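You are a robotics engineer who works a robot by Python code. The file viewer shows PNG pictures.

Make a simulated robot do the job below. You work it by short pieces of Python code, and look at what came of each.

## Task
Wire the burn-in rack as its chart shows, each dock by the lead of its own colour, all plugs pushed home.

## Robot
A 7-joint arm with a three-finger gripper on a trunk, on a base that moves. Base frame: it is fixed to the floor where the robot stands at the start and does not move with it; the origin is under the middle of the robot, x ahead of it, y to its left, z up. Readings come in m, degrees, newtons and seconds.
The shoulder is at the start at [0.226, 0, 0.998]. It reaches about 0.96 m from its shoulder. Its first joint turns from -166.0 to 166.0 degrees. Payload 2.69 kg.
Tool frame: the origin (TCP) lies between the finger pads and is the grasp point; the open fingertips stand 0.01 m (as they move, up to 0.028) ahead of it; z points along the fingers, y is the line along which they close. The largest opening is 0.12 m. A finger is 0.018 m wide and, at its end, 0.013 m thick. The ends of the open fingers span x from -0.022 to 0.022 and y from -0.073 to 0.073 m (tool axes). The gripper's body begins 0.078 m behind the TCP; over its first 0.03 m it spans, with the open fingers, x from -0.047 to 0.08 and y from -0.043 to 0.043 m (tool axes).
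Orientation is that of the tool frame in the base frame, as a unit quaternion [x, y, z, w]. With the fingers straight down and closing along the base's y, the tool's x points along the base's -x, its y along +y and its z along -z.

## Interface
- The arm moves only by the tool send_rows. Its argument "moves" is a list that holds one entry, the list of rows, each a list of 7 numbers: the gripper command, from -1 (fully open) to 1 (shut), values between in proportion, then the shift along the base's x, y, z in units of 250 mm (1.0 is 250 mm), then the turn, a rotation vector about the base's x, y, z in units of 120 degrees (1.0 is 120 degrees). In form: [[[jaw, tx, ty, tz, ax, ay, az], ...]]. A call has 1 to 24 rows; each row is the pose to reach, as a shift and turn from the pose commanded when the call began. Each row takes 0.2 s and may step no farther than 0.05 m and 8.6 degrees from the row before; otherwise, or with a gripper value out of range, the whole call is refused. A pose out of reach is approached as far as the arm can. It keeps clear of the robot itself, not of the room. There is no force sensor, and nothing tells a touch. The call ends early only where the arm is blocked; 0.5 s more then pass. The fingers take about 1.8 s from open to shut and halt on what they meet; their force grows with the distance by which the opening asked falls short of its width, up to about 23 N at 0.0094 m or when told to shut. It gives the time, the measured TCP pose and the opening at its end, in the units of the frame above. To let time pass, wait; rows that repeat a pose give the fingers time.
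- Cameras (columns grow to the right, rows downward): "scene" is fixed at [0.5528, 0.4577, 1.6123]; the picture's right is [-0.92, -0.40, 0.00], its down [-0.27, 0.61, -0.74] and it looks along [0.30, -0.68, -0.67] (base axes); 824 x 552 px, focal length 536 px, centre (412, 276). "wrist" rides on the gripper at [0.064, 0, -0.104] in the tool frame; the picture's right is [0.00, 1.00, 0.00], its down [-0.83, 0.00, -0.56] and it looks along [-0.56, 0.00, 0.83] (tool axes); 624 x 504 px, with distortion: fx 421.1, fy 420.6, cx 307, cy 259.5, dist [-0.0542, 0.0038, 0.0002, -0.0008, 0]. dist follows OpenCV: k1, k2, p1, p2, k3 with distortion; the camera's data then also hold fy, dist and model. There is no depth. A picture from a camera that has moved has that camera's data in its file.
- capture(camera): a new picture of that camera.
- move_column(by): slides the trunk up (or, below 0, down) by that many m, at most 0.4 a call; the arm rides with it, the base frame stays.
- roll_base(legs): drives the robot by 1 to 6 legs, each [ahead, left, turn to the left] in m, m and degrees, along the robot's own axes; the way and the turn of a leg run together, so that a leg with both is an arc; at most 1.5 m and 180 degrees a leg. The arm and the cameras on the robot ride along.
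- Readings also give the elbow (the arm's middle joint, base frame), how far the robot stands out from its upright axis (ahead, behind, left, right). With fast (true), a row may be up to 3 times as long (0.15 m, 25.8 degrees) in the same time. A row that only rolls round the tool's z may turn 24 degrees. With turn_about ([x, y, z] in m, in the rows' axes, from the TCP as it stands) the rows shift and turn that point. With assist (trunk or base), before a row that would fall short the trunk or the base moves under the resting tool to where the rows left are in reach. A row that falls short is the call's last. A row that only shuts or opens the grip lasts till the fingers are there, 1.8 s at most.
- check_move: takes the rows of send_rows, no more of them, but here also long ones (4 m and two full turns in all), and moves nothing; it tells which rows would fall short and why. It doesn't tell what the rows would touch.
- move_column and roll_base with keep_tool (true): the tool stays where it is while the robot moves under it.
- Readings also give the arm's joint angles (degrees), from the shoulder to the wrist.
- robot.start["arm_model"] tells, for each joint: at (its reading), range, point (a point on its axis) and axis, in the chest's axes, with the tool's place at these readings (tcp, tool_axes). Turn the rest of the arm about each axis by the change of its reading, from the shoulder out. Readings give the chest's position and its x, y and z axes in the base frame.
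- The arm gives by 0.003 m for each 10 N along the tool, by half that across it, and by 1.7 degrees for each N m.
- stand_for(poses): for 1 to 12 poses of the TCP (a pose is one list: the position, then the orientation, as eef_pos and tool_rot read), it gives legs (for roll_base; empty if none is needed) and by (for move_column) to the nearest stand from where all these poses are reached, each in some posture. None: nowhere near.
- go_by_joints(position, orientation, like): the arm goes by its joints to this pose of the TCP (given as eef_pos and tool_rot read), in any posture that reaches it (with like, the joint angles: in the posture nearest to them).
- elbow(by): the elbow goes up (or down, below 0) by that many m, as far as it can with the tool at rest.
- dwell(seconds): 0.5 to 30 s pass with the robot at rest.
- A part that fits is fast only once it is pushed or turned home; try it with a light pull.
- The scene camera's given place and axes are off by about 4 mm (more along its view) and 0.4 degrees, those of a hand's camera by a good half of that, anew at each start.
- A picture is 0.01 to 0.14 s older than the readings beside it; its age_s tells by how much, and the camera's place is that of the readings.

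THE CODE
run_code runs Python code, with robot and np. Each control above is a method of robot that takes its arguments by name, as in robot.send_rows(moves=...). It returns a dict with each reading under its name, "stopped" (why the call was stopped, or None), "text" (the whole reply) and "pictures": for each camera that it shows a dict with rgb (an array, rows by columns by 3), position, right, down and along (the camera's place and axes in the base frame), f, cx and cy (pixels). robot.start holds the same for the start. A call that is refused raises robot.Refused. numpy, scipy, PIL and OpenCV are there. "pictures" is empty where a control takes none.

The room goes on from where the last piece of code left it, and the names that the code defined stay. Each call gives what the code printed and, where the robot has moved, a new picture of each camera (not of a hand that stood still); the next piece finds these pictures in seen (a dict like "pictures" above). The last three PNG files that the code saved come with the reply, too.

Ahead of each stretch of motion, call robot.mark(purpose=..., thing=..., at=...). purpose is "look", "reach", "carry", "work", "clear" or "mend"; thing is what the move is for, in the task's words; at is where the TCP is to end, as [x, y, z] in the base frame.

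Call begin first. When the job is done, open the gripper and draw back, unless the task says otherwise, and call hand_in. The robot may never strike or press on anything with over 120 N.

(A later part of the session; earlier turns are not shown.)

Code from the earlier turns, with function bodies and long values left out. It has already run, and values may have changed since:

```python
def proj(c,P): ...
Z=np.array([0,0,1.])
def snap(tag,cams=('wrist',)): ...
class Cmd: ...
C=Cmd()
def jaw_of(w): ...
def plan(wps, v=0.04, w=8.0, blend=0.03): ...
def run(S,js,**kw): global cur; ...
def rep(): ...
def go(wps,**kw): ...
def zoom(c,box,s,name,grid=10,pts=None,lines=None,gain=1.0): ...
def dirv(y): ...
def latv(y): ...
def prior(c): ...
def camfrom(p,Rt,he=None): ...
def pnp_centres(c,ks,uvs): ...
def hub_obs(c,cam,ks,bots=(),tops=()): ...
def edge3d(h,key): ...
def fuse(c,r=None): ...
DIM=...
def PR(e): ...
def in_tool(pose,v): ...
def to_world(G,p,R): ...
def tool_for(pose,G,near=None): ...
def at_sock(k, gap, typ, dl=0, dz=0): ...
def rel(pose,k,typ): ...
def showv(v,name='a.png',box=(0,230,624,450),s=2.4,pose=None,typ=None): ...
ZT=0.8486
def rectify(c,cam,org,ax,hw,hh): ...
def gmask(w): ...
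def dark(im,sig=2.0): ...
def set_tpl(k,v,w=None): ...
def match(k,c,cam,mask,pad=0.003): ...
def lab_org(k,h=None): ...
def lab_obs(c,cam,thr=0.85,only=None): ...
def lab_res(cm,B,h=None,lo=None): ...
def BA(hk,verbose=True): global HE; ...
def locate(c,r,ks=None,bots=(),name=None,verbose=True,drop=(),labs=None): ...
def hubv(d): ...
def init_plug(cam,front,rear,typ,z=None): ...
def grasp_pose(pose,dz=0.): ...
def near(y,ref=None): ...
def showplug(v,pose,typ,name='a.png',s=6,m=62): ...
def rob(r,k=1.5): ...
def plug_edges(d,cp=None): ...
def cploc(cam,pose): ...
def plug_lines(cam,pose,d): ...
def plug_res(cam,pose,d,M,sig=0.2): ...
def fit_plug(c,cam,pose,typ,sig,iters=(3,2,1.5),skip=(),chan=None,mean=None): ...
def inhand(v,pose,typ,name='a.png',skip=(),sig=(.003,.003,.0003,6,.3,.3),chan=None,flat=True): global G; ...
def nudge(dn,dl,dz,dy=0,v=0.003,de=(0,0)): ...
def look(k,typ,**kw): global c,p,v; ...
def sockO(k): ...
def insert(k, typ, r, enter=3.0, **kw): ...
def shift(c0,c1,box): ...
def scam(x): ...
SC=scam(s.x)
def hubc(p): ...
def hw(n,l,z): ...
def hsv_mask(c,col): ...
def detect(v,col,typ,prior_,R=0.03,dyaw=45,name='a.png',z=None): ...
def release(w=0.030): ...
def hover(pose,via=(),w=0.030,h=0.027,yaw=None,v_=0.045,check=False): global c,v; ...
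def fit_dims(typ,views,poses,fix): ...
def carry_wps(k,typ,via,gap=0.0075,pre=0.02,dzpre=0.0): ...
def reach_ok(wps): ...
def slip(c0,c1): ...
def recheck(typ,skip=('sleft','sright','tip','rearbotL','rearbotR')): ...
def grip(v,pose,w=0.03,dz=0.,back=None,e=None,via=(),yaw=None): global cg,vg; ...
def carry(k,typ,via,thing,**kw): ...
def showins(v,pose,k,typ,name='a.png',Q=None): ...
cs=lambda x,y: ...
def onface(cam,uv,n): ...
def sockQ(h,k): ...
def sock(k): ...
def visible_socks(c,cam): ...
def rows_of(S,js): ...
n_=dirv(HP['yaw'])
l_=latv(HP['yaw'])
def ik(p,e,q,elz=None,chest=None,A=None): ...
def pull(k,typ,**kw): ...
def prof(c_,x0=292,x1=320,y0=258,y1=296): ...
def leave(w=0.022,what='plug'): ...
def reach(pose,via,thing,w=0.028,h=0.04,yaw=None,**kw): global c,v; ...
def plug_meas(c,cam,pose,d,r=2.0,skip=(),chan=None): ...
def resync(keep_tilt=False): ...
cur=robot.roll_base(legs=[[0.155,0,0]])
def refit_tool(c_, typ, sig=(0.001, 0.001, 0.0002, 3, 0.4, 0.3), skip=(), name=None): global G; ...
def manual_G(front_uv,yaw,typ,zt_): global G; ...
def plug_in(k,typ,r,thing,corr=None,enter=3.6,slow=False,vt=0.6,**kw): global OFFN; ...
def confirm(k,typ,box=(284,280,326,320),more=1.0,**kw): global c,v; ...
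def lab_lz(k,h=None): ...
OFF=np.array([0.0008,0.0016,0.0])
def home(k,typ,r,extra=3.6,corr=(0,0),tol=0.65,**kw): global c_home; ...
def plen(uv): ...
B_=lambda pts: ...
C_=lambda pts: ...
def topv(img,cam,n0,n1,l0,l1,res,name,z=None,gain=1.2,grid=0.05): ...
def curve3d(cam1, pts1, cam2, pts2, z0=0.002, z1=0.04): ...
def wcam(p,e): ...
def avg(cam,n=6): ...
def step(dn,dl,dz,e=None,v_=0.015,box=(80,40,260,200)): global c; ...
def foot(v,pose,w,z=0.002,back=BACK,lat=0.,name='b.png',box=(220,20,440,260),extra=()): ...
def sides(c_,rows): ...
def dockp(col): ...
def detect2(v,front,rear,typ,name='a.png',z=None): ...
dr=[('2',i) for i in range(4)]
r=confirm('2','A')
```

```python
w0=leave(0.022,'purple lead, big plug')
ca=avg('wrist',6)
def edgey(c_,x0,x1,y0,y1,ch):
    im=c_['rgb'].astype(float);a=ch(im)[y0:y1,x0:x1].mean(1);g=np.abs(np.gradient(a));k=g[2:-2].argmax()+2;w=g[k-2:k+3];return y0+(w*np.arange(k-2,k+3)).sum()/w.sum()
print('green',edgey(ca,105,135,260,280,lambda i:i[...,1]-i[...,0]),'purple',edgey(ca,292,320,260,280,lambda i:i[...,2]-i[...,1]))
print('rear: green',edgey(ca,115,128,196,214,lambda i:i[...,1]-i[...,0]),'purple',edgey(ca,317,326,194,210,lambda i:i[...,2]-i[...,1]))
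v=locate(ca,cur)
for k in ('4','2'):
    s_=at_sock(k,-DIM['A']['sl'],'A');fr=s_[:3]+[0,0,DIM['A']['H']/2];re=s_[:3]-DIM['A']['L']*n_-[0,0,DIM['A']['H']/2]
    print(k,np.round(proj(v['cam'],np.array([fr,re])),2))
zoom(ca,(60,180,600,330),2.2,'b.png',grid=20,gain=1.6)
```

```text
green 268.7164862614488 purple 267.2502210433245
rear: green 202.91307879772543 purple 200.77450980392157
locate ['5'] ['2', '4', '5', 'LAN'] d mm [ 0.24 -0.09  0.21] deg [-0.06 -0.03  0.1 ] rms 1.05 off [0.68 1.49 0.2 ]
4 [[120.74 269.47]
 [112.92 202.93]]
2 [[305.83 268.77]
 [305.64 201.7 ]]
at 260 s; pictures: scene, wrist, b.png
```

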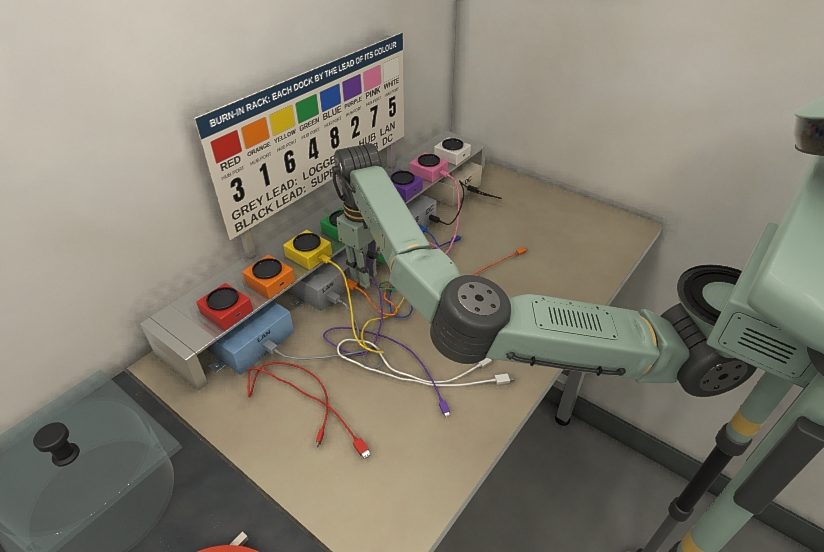

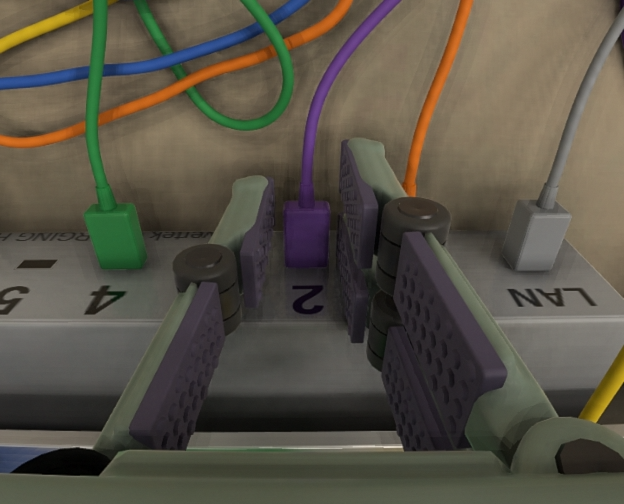

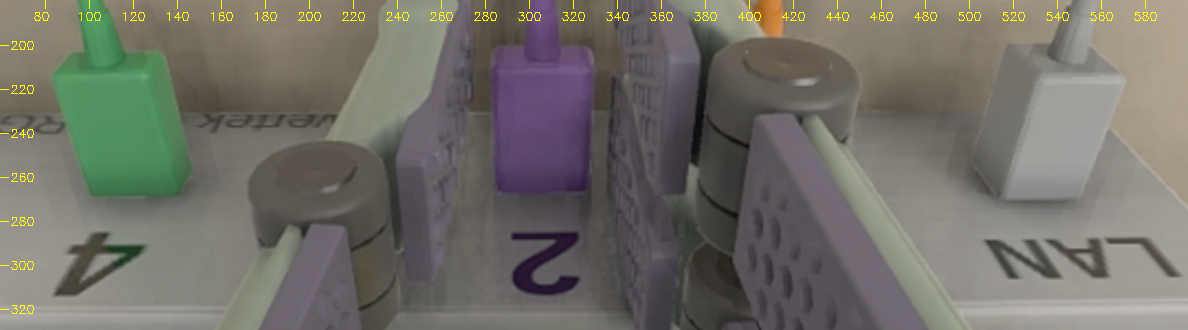

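```python
wp=[w0,(hw(-0.065,0.09,ZT+0.14),0,jaw_of(0.022)),(hw(-0.15,0.16,ZT+0.17),75,jaw_of(0.09)),(hw(-0.165,0.225,ZT+0.14),140,jaw_of(0.09))]
if reach_ok(wp):
    robot.mark(purpose='reach',thing='white lead',at=[float(x) for x in hw(-0.12,0.24,ZT+0.04)])
    S,js=plan(wp,v=0.046,w=8.3);run(S,js);rep();c=avg('wrist',4);v=locate(c,cur);vL2=v
    zoom(c,(60,0,560,400),2.3,'a.png',grid=50,gain=1.2)
```

```text
t 264.8 cmd [ 0.8834 -0.0833  0.9886] [140.   0.   0.] err mm [0.1 2.1 0.4] deg [0.12 0.27 0.59] w 0.0899 q [-76.8, 115.9, 81.9, 89.1, 63.3, 98.0, 9.8] chest z 0.9975
locate [] [] d mm [0. 0. 0.] deg [0. 0. 0.] rms 0.0 off [-0.57  1.68 -0.12]
at 265 s; pictures: scene, wrist, a.png
```

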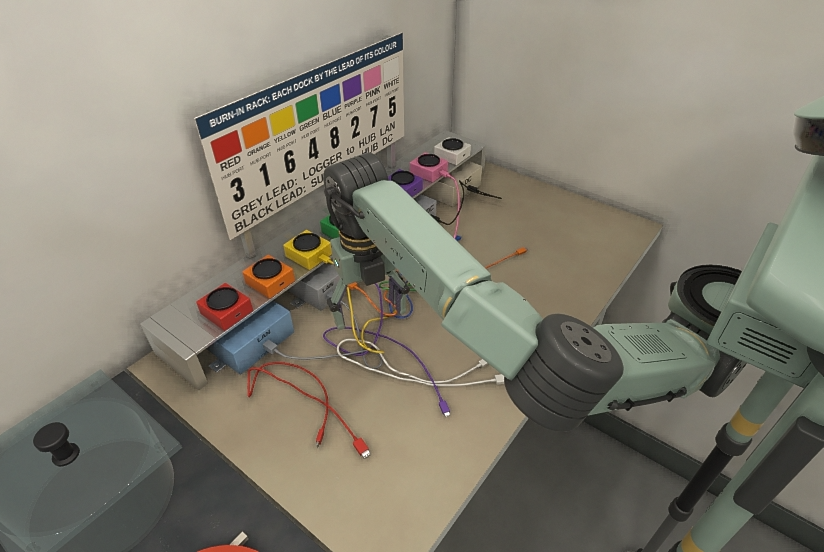

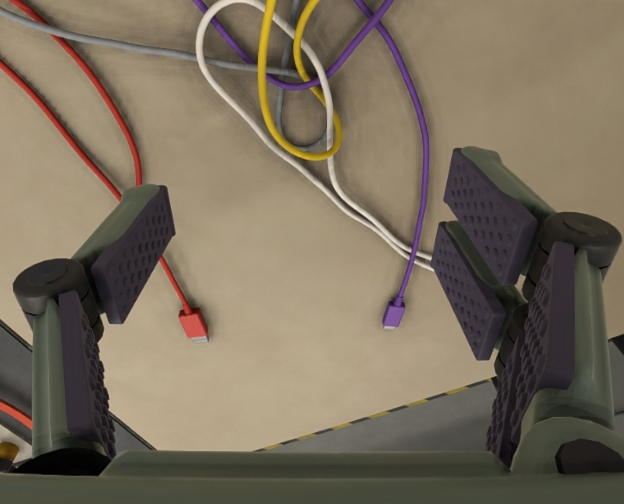

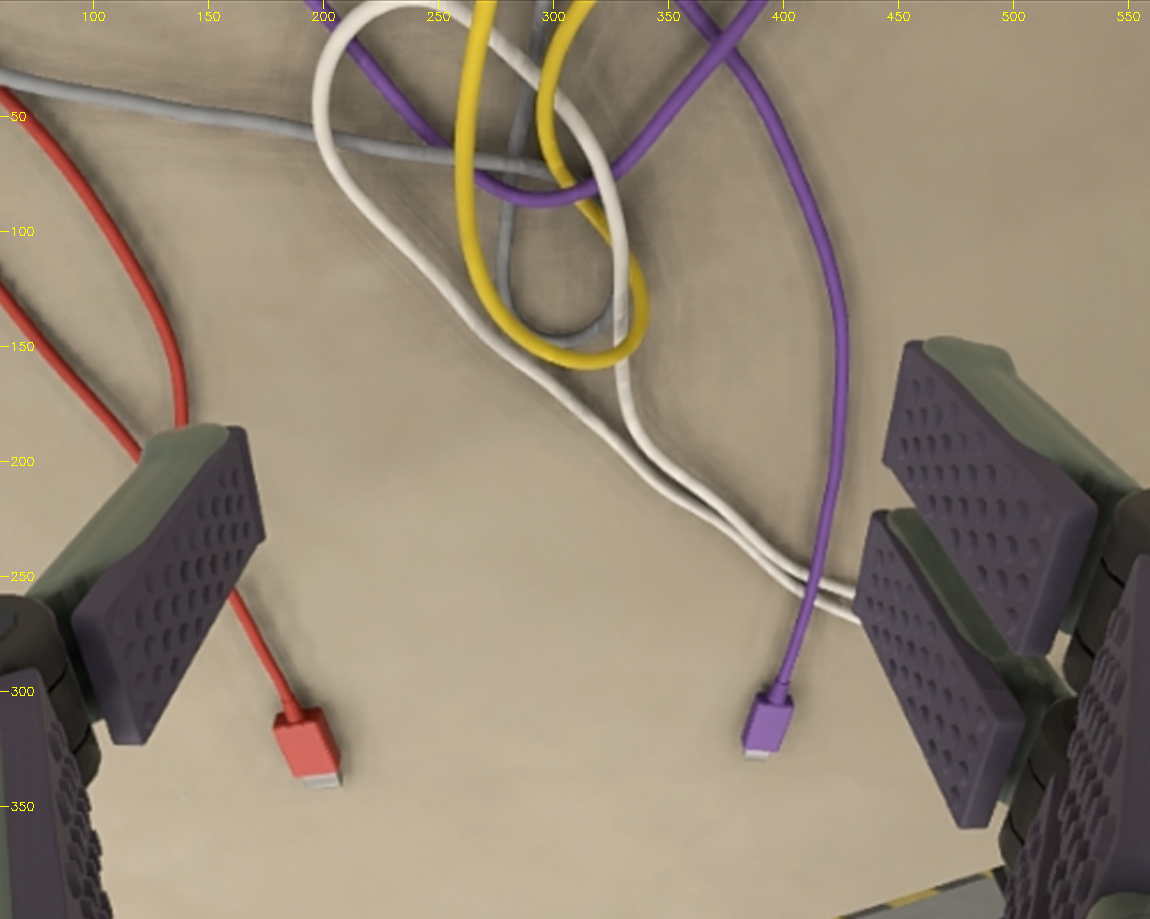

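```python
pose=init_plug(v['cam'],(391.5,324),(396,304),'C');print(pose,hubc(pose))
reach(pose,[],'purple lead, small plug',w=0.025,h=0.035,yaw=pose[3]%360)
zoom(c,(230,130,390,290),5,'a.png',grid=10,gain=1.2)
```

```text
[  0.7212  -0.0331   0.8521 137.3391   0.       0.    ] [-0.3345  0.2356 -0.022 ]
t 266.4 cmd [ 0.7382 -0.0511  0.9122] [137.3391   0.       0.    ] err mm [ 0.2  1.1 -0.2] deg [0.21 0.3  0.49] w 0.0252 q [-101.3, 106.4, 74.8, 121.3, 67.6, 94.2, 5.3] chest z 0.9996
locate [] [] d mm [0. 0. 0.] deg [0. 0. 0.] rms 0.0 off [-0.06  1.15  0.25]
at 266 s; pictures: scene, wrist, a.png
```

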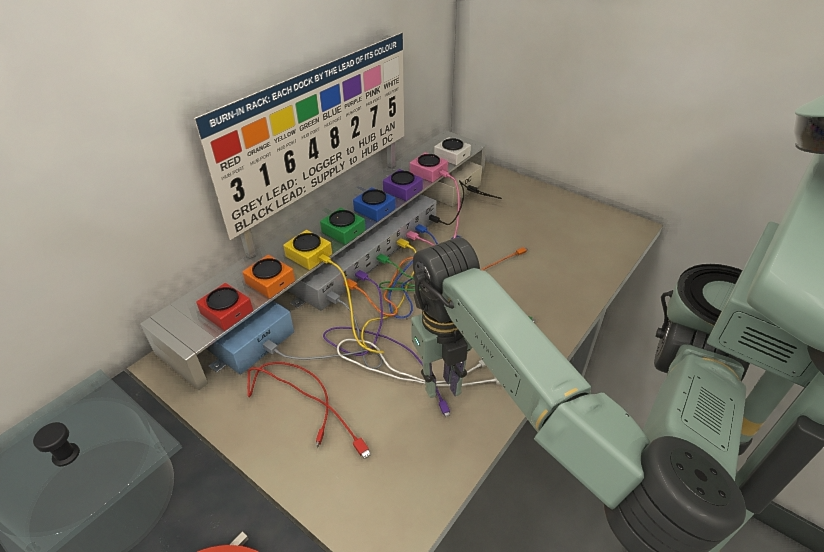

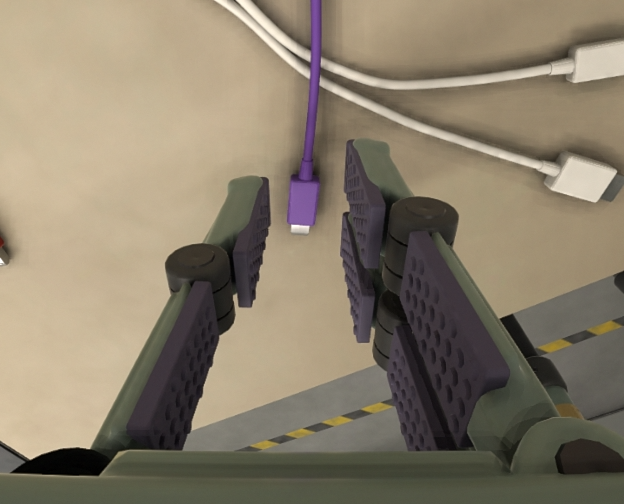

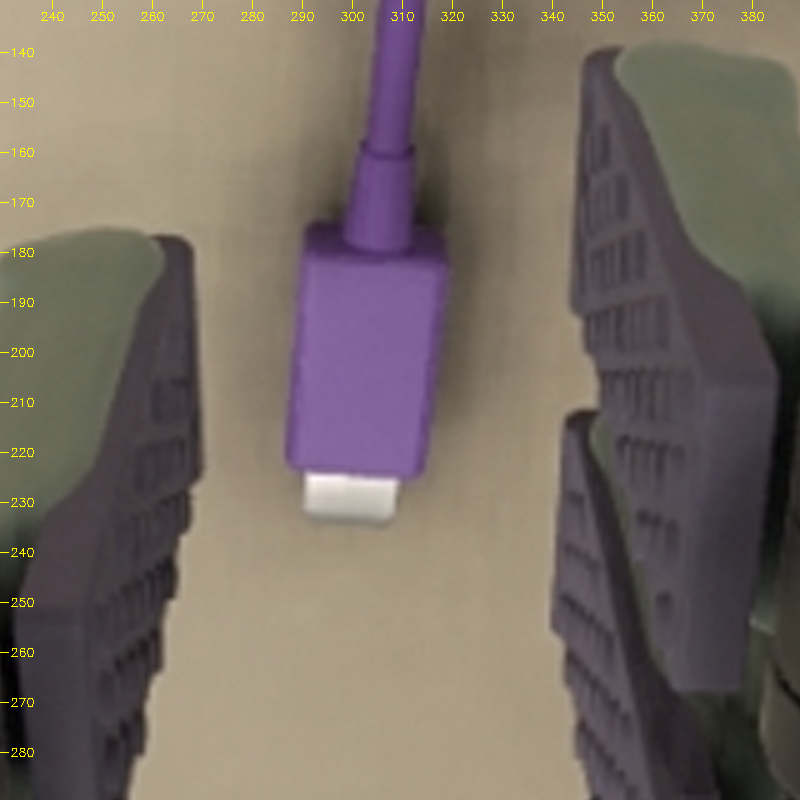

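```python
pose=detect2(v,(300.5,224.5),(305,180.5),'C',name=None)
grip(v,pose,0.025,dz=-0.0005,back=0.012)
if 0.010<cur['gripper_width']<0.0145:
    tp=hw(-0.262,0.055,C.p[2])
    wp=[(C.p+[0,0,0.022],C.e+[4,0,0],1,0.02),(hw(-0.305,0.13,C.p[2]+0.03),172,1,0.04),(tp+[0,0,0.016],198,1,0.035),(tp+[0,0,0.0005],200,1,0.012)]
    if reach_ok(wp):
        robot.mark(purpose='carry',thing='purple lead, small plug lifted off the white lead',at=[float(x) for x in tp])
        go(wp,w=8.3);sc=avg('scene',3);zoom(sc,(300,260,530,440),4.5,'b.png',grid=10,gain=1.3)
        print('white');Wc=curve3d(vL2['cam'],[(198,45),(203,22),(218,5),(243,1),(268,14),(290,33),(308,52),(321,75),(328,105)],SC,[(345,358),(339.5,355),(337.5,350),(339,345),(344,341.5),(352,340.3),(362,341.5),(371,344.5),(377,349.5),(380,355),(384,364)],0.002,0.05)
        print('white2');Wd=curve3d(vL2['cam'],[(200,60),(210,80),(235,108),(262,135),(290,160)],SC,[(337.5,350),(339.5,355),(345,358.5),(355,363),(370,369.5),(385,375),(400,380)],0.002,0.05)
```

```text
fit 2.07 [  0.7209  -0.0313   0.852  133.2133  -0.168   -0.1082] hub [-0.3352  0.2373]
t 268.3 cmd [ 0.7286 -0.0414  0.8766] [133.2133   0.       0.    ] err mm [0.2 2.5 0.3] deg [0.01 0.12 0.3 ] w 0.013 q [-103.5, 103.2, 78.0, 124.4, 72.2, 92.3, 9.9] chest z 0.9996
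locate [] [] d mm [0. 0. 0.] deg [0. 0. 0.] rms 0.0 off [0.34 1.89 1.04]
t 270.8 cmd [ 0.7491 -0.2257  0.8771] [200.   0.   0.] err mm [-0.2  2.2  0.3] deg [-0.08  0.44  0.5 ] w 0.013 q [-77.3, 106.0, 78.8, 127.1, 70.0, 88.6, -85.3] chest z 1.0012
white
(198, 45) n,l [-0.1084  0.2535] h 0.027 res 0.03
(203, 22) n,l [-0.1009  0.2494] h 0.012 res 0.02
(218, 5) n,l [-0.098   0.2391] h 0.0115 res 0.1
(243, 1) n,l [-0.1018  0.2276] h 0.0105 res 0.02
(268, 14) n,l [-0.112   0.2195] h 0.012 res 0.09
(290, 33) n,l [-0.1241  0.2137] h 0.013 res 0.1
(308, 52) n,l [-0.1358  0.2097] h 0.012 res 0.07
(321, 75) n,l [-0.1486  0.2084] h 0.0125 res 0.01
(328, 105) n,l [-0.1644  0.2116] h 0.0105 res 0.04
white2
(200, 60) n,l [-0.1149  0.2606] h 0.011 res 0.07
(210, 80) n,l [-0.1253  0.2611] h 0.012 res 0.1
(235, 108) n,l [-0.1437  0.2573] h 0.0105 res 0.1
(262, 135) n,l [-0.1638  0.2522] h 0.0075 res 0.13
(290, 160) n,l [-0.185   0.2454] h 0.0045 res 0.17
at 271 s; pictures: scene, wrist, b.png
```

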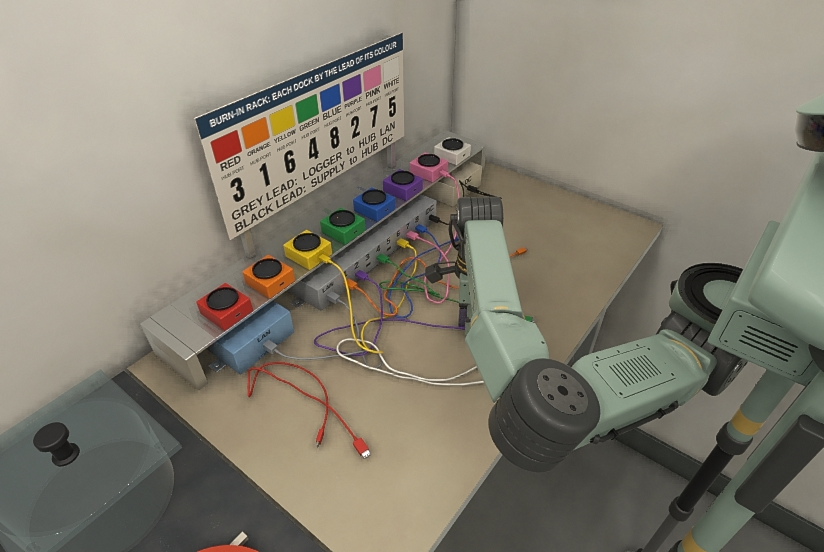

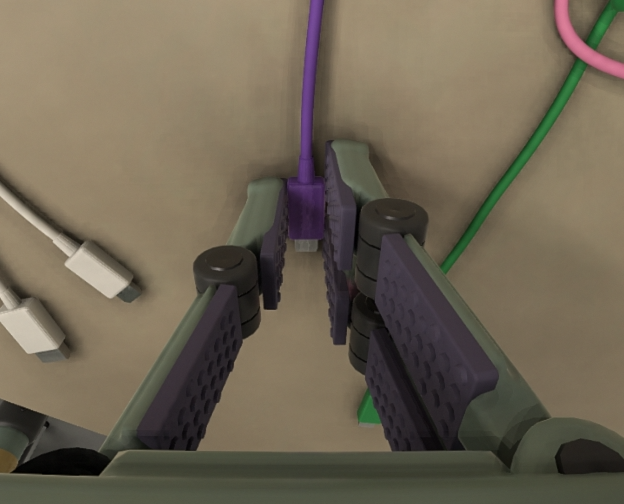

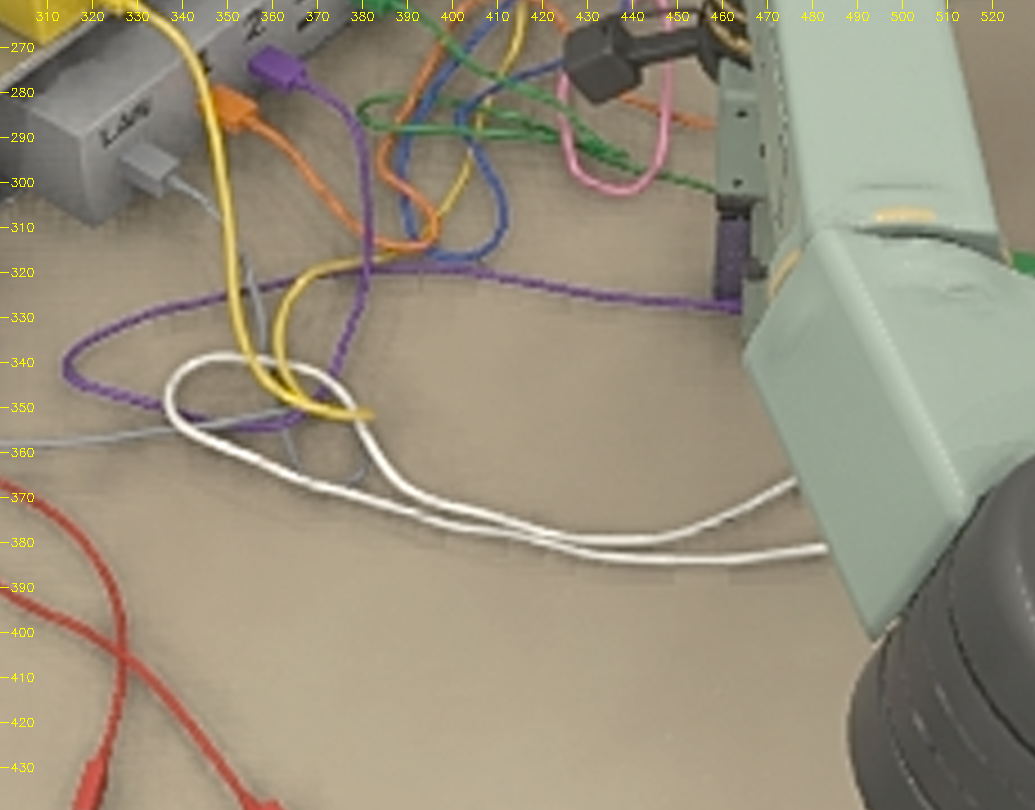

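```python
robot.mark(purpose='clear',thing='purple lead',at=[float(x) for x in C.p+0.04*Z]);release(0.025)
gp=hw(-0.155,0.2545,ZT+0.033);yg=180.;j=jaw_of(0.014)
wp=[(C.p+0.045*Z,C.e.copy(),jaw_of(0.025),0.025),(hw(-0.21,0.2,ZT+0.10),186,j),(gp+[0,0,0.05]-OFF,yg,j),(gp+[0,0,0.032]-OFF,yg,j,0.02)]
if reach_ok(wp):
    robot.mark(purpose='reach',thing='white lead (its bend)',at=[float(x) for x in gp])
    go(wp,v=0.046);c=avg('wrist',3);v=locate(c,cur)
    ps=np.r_[gp[:2],ZT,yg,0,0];foot(v,ps,0.014,z=0.007,back=0,box=(180,20,460,300))
```

```text
t 273.8 cmd [ 0.8993 -0.0586  0.9136] [180.   0.   0.] err mm [-1.   1.7  0.6] deg [0.23 0.69 0.57] w 0.0142 q [-76.1, 101.7, 79.5, 90.4, 77.3, 100.5, -30.7] chest z 0.9996
locate [] [] d mm [0. 0. 0.] deg [0. 0. 0.] rms 0.0 off [-0.68  1.38  0.29]
at 274 s; pictures: scene, wrist, b.png
```

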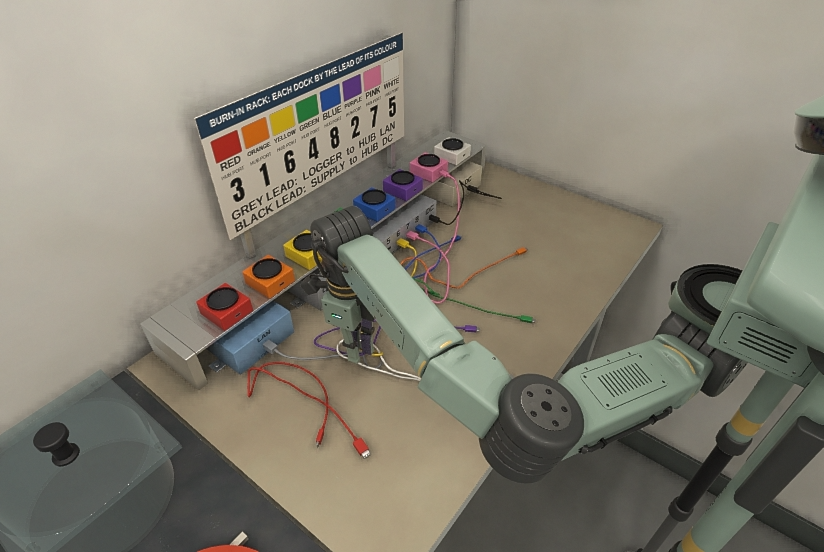

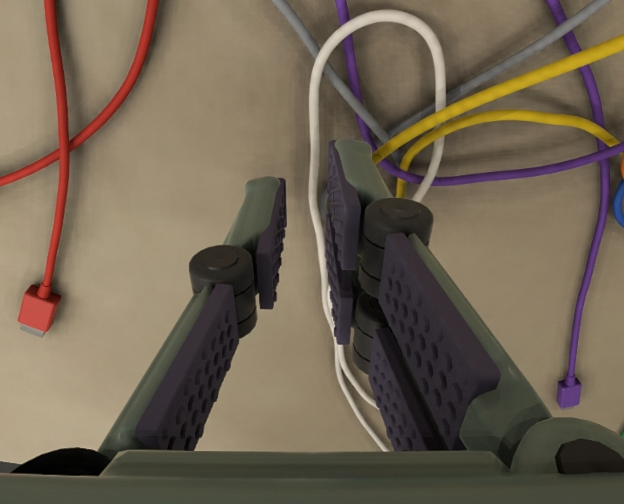

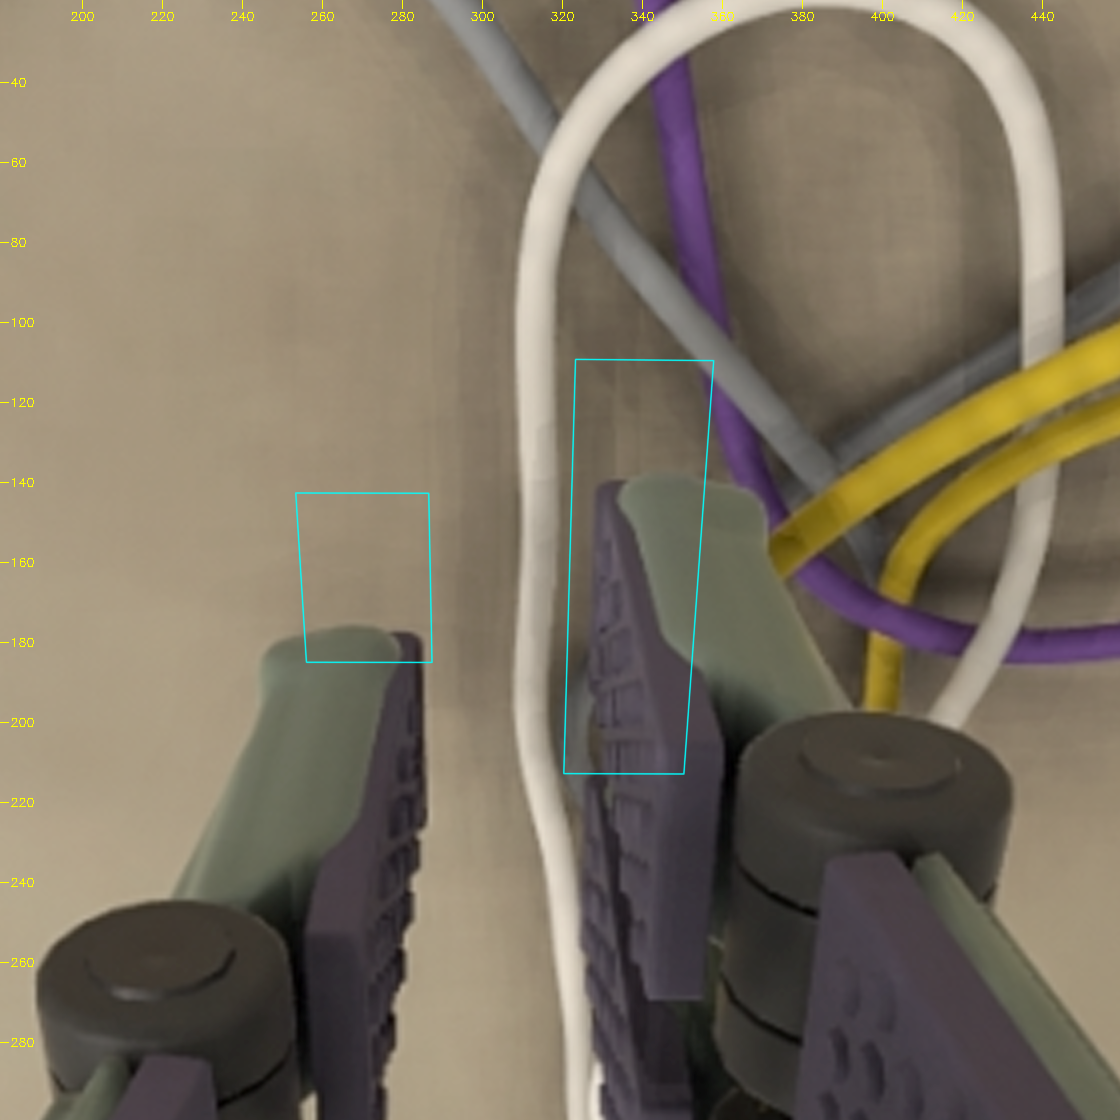

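```python
off=0.5*(v['p']-C.p)+0.5*OFF
p=gp-off+0.0005*latv(yg)-0.003*dirv(yg)
S,js=plan([(p,yg,j,0.012)]);S=np.vstack([S,S[-1]]);js=js+[1.0]
run(S,js);rep();cg=snap('grip');zoom(cg,(180,20,460,300),3.5,'a.png',grid=20,gain=1.2)
```

```text
t 275.3 cmd [ 0.9029 -0.059   0.8815] [180.   0.   0.] err mm [1.2 0.9 0. ] deg [0.11 0.69 0.46] w 0.0015 q [-75.9, 99.5, 81.9, 91.5, 79.6, 98.0, -31.2] chest z 0.9995
at 275 s; pictures: scene, wrist, a.png
```

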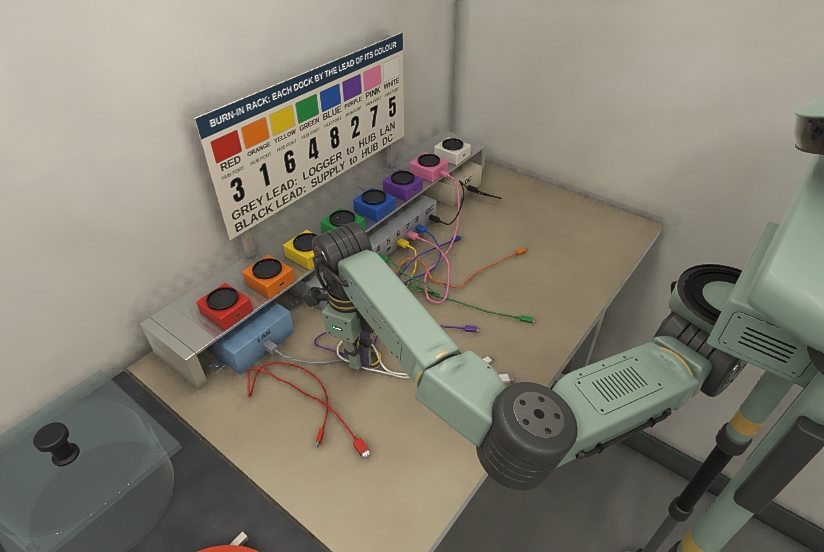

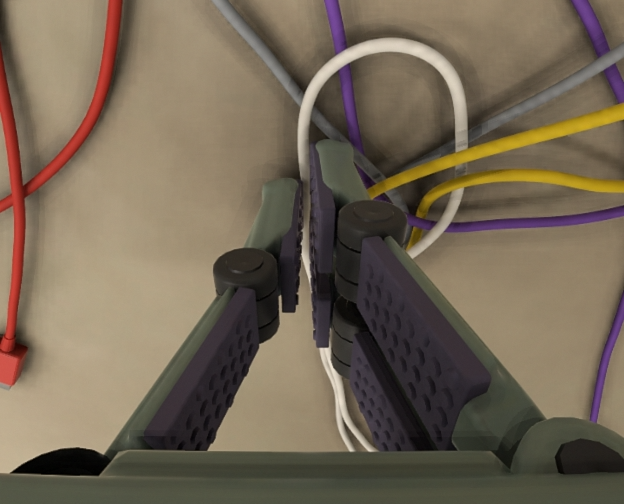

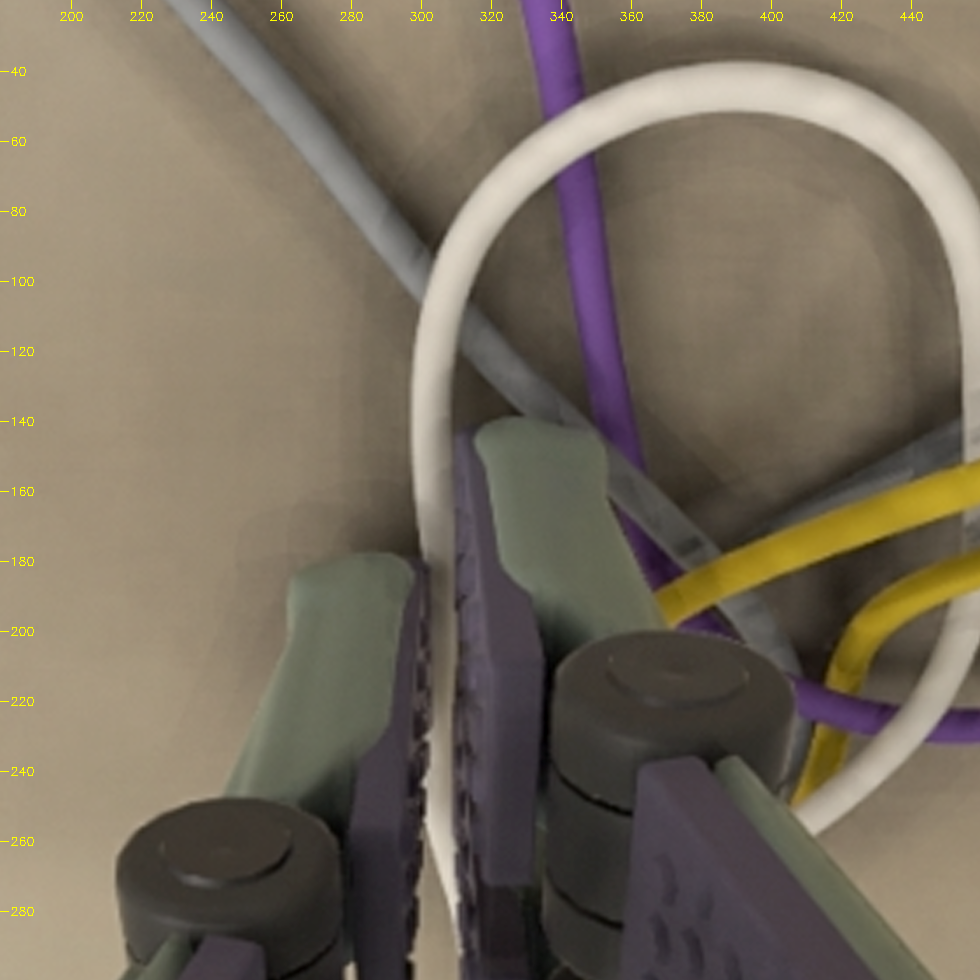

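```python
wp=[(C.p+[0,0,0.03]+0.012*l_,[180,0,2],1,0.02),(hw(-0.105,0.35,ZT+0.15),[180,0,10],1,0.03),(hw(-0.11,0.42,ZT+0.26),[180,-5,18],1,0.03)]
if reach_ok(wp):
    robot.mark(purpose='work',thing='white lead, drawn out of the tangle',at=[float(x) for x in wp[-1][0]])
    go(wp);c=avg('wrist',3);sc=avg('scene',3);zoom(c,(300,0,624,300),3,'a.png',grid=20,gain=1.2);zoom(sc,(260,240,530,440),4,'b.png',grid=10,gain=1.3)
```

```text
would fall short: row 10, 11, 12 (row 10: joint 6 at its end (1 is at the shoulder); short by 0.025 m and 2.0 degrees; no clear posture reaches the last pose from here; it does with the base 0.141 m ahead and 0.141 to the left; it does with the tool turned by [21.0, -20.0, 8.0] degrees about the base axes; with assist the robot looks for a place from which the rows are in reach)
at 275 s; pictures: scene, wrist
```

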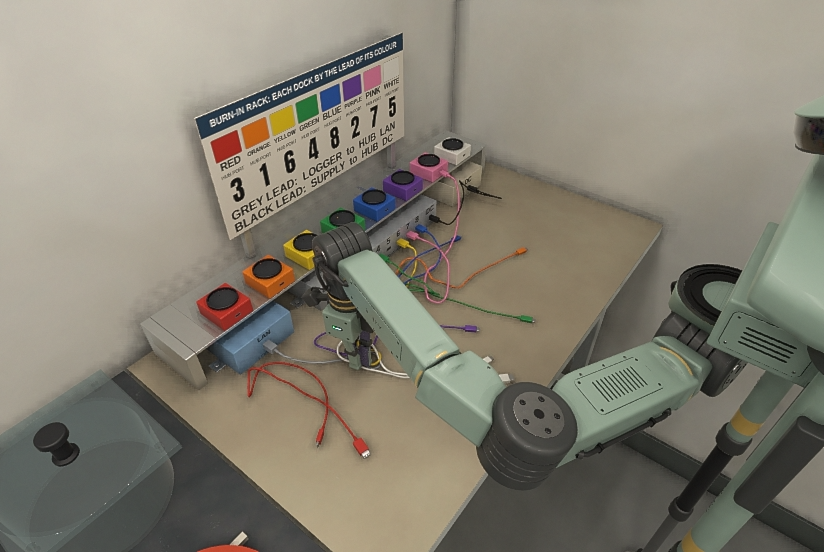

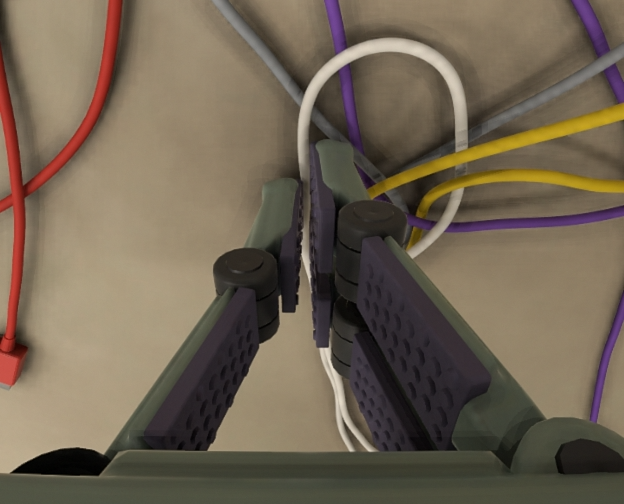

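```python
wp=[(C.p+[0,0,0.03]+0.012*l_,[180,-2,0],1,0.02),(hw(-0.105,0.35,ZT+0.15),[180,-10,0],1,0.03),(hw(-0.11,0.42,ZT+0.26),[180,-22,0],1,0.03)]
if reach_ok(wp):
    robot.mark(purpose='work',thing='white lead, drawn out of the tangle',at=[float(x) for x in wp[-1][0]])
    go(wp);c=avg('wrist',3);sc=avg('scene',3);zoom(c,(300,100,624,420),3,'a.png',grid=20,gain=1.2);zoom(sc,(260,240,530,440),4,'b.png',grid=10,gain=1.3)
```

```text
t 278.2 cmd [0.9828 0.0933 1.1086] [180. -22.   0.] err mm [ 1.5  1.4 -0.4] deg [0.09 0.21 0.48] w 0.0009 q [-72.8, 113.0, 70.8, 52.6, 81.3, 96.8, 0.0] chest z 0.9996
at 278 s; pictures: scene, wrist, a.png, b.png
```

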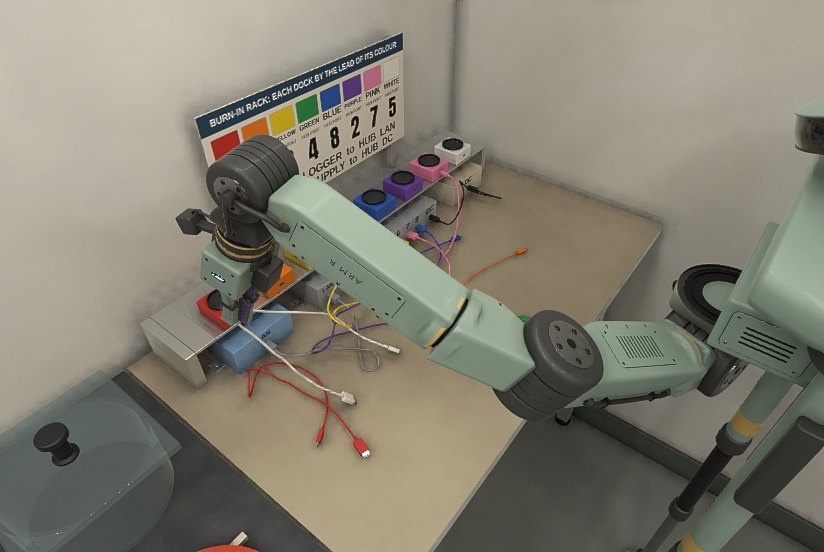

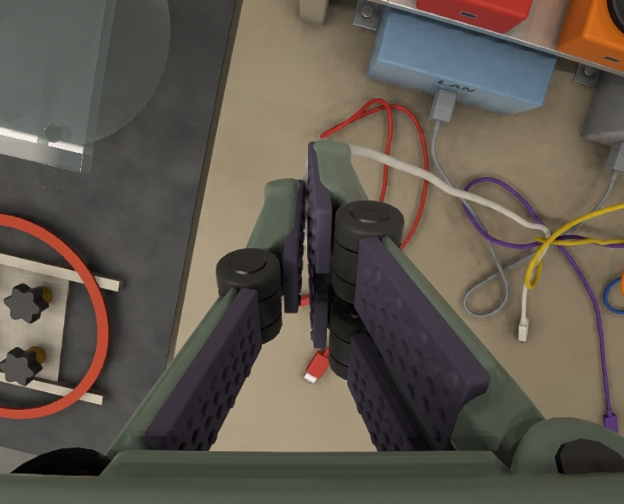

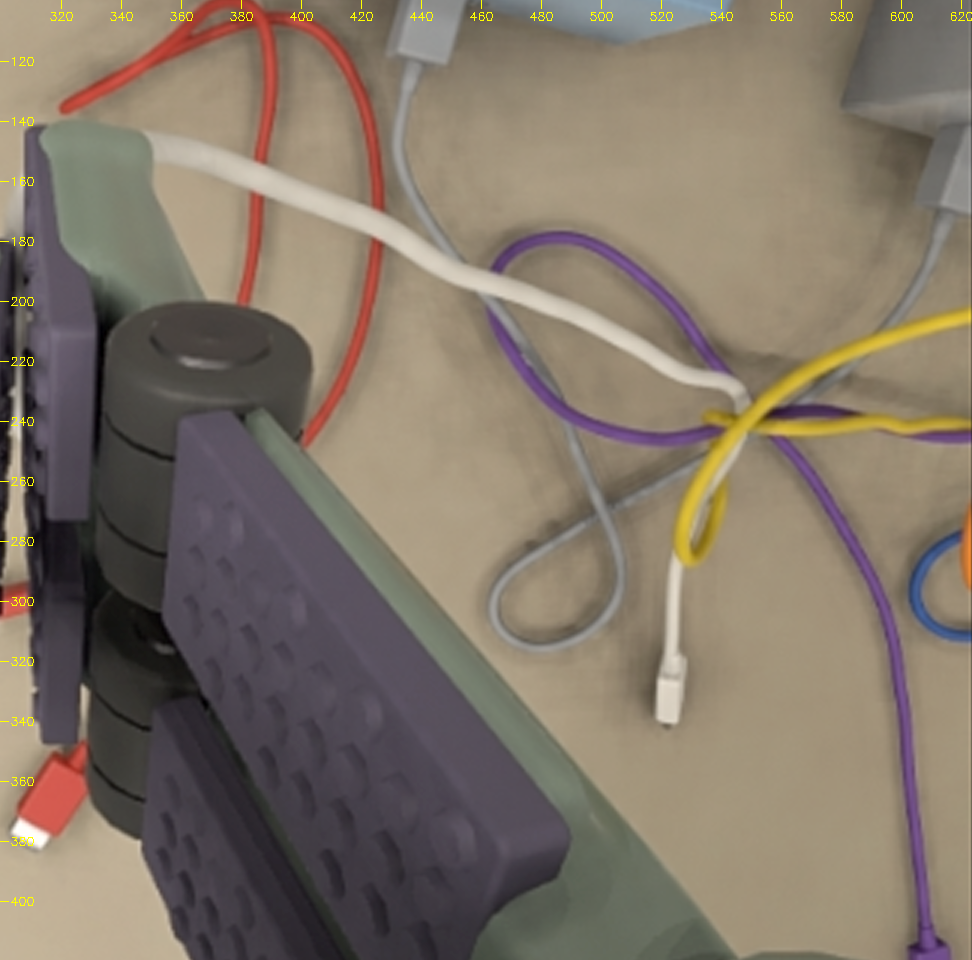

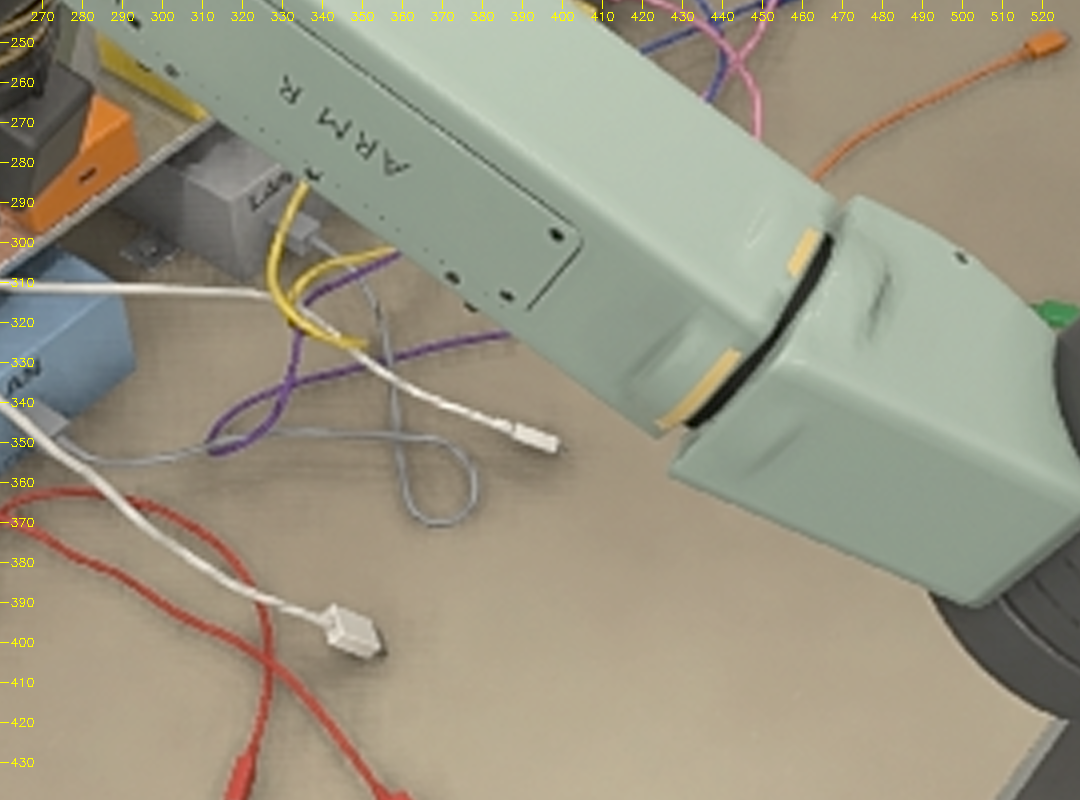

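```python
for e,pt in [([180,-35,-10],(-0.13,0.46,0.39)),([180,-40,-15],(-0.15,0.45,0.40)),([180,-45,-20],(-0.16,0.44,0.41))]:
    wp=[(hw(pt[0],pt[1],ZT+pt[2]),e,1,0.022)]
    if reach_ok(wp):
        robot.mark(purpose='work',thing='white lead, drawn out of the tangle',at=[float(x) for x in wp[-1][0]])
        go(wp);c=avg('wrist',3);sc=avg('scene',3);zoom(c,(300,200,624,504),3,'a.png',grid=20,gain=1.2);zoom(sc,(230,220,500,440),4,'b.png',grid=10,gain=1.3);break
```

```text
t 280.4 cmd [0.9728 0.1368 1.2386] [180. -35. -10.] err mm [-1.1  0.7 -2.3] deg [0.22 0.3  0.69] w 0.0009 q [-71.8, 119.8, 60.7, 43.7, 93.8, 95.5, 4.7] chest z 0.9985
at 281 s; pictures: scene, wrist, a.png, b.png
```

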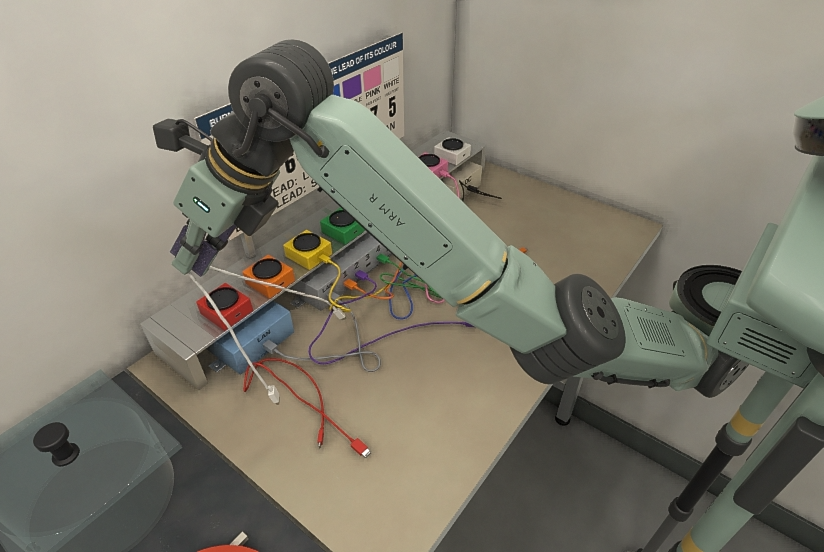

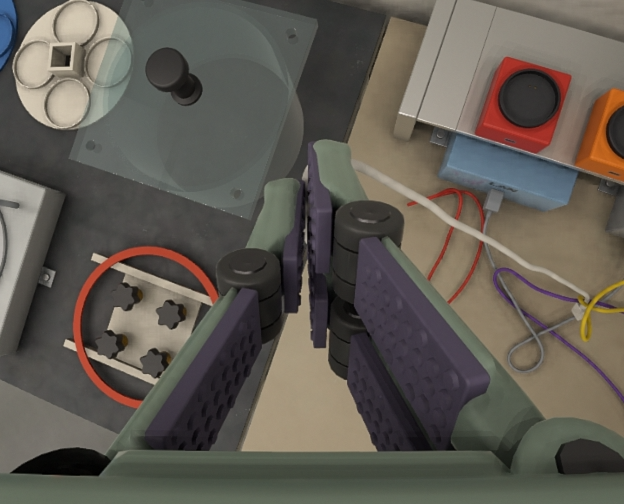

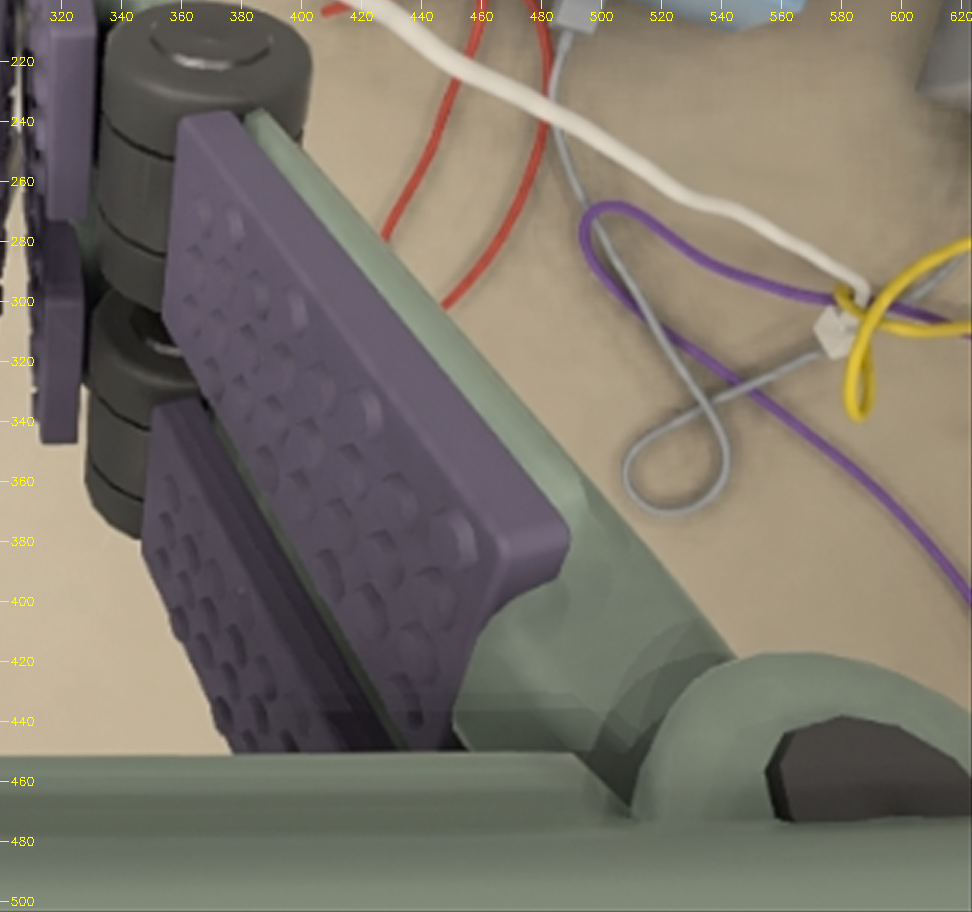

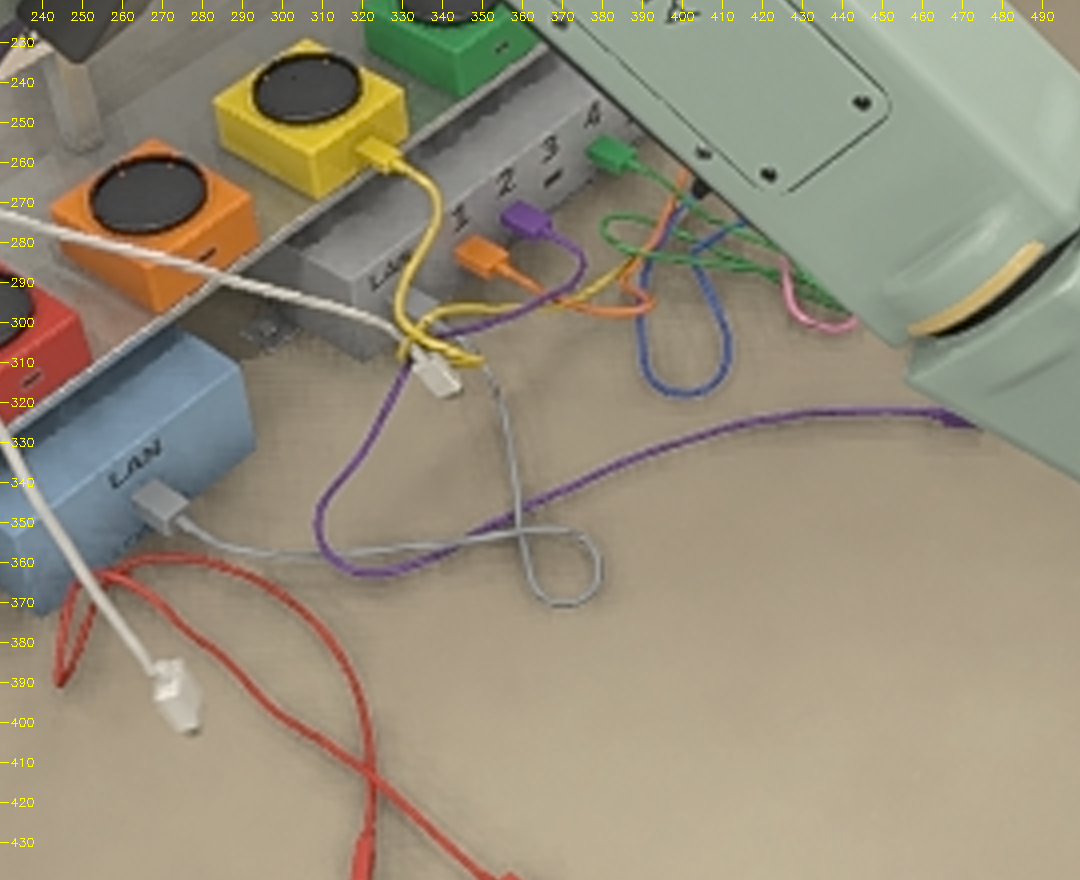

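```python
for e in ([180,-50,-5],[180,-58,-5],[180,-62,-10]):
    wp=[(hw(-0.10,0.37,ZT+0.445),[180,e[1]*0.9,e[2]],1,0.03),(hw(-0.09,0.33,ZT+0.50),e,1,0.018)]
    if reach_ok(wp):
        robot.mark(purpose='work',thing='white lead, drawn out of the tangle',at=[float(x) for x in wp[-1][0]])
        go(wp);c=avg('wrist',3);sc=avg('scene',3);zoom(sc,(230,180,500,440),4,'b.png',grid=10,gain=1.3);break
```

```text
t 285.1 cmd [0.981  0.0011 1.3486] [180. -50.  -5.] err mm [ 2.2 -0.4 -1.4] deg [-0.42  0.42  0.26] w 0.0002 q [-66.1, 123.5, 47.6, 51.2, 99.3, 93.7, -9.3] chest z 0.9958
at 285 s; pictures: scene, wrist, b.png
```

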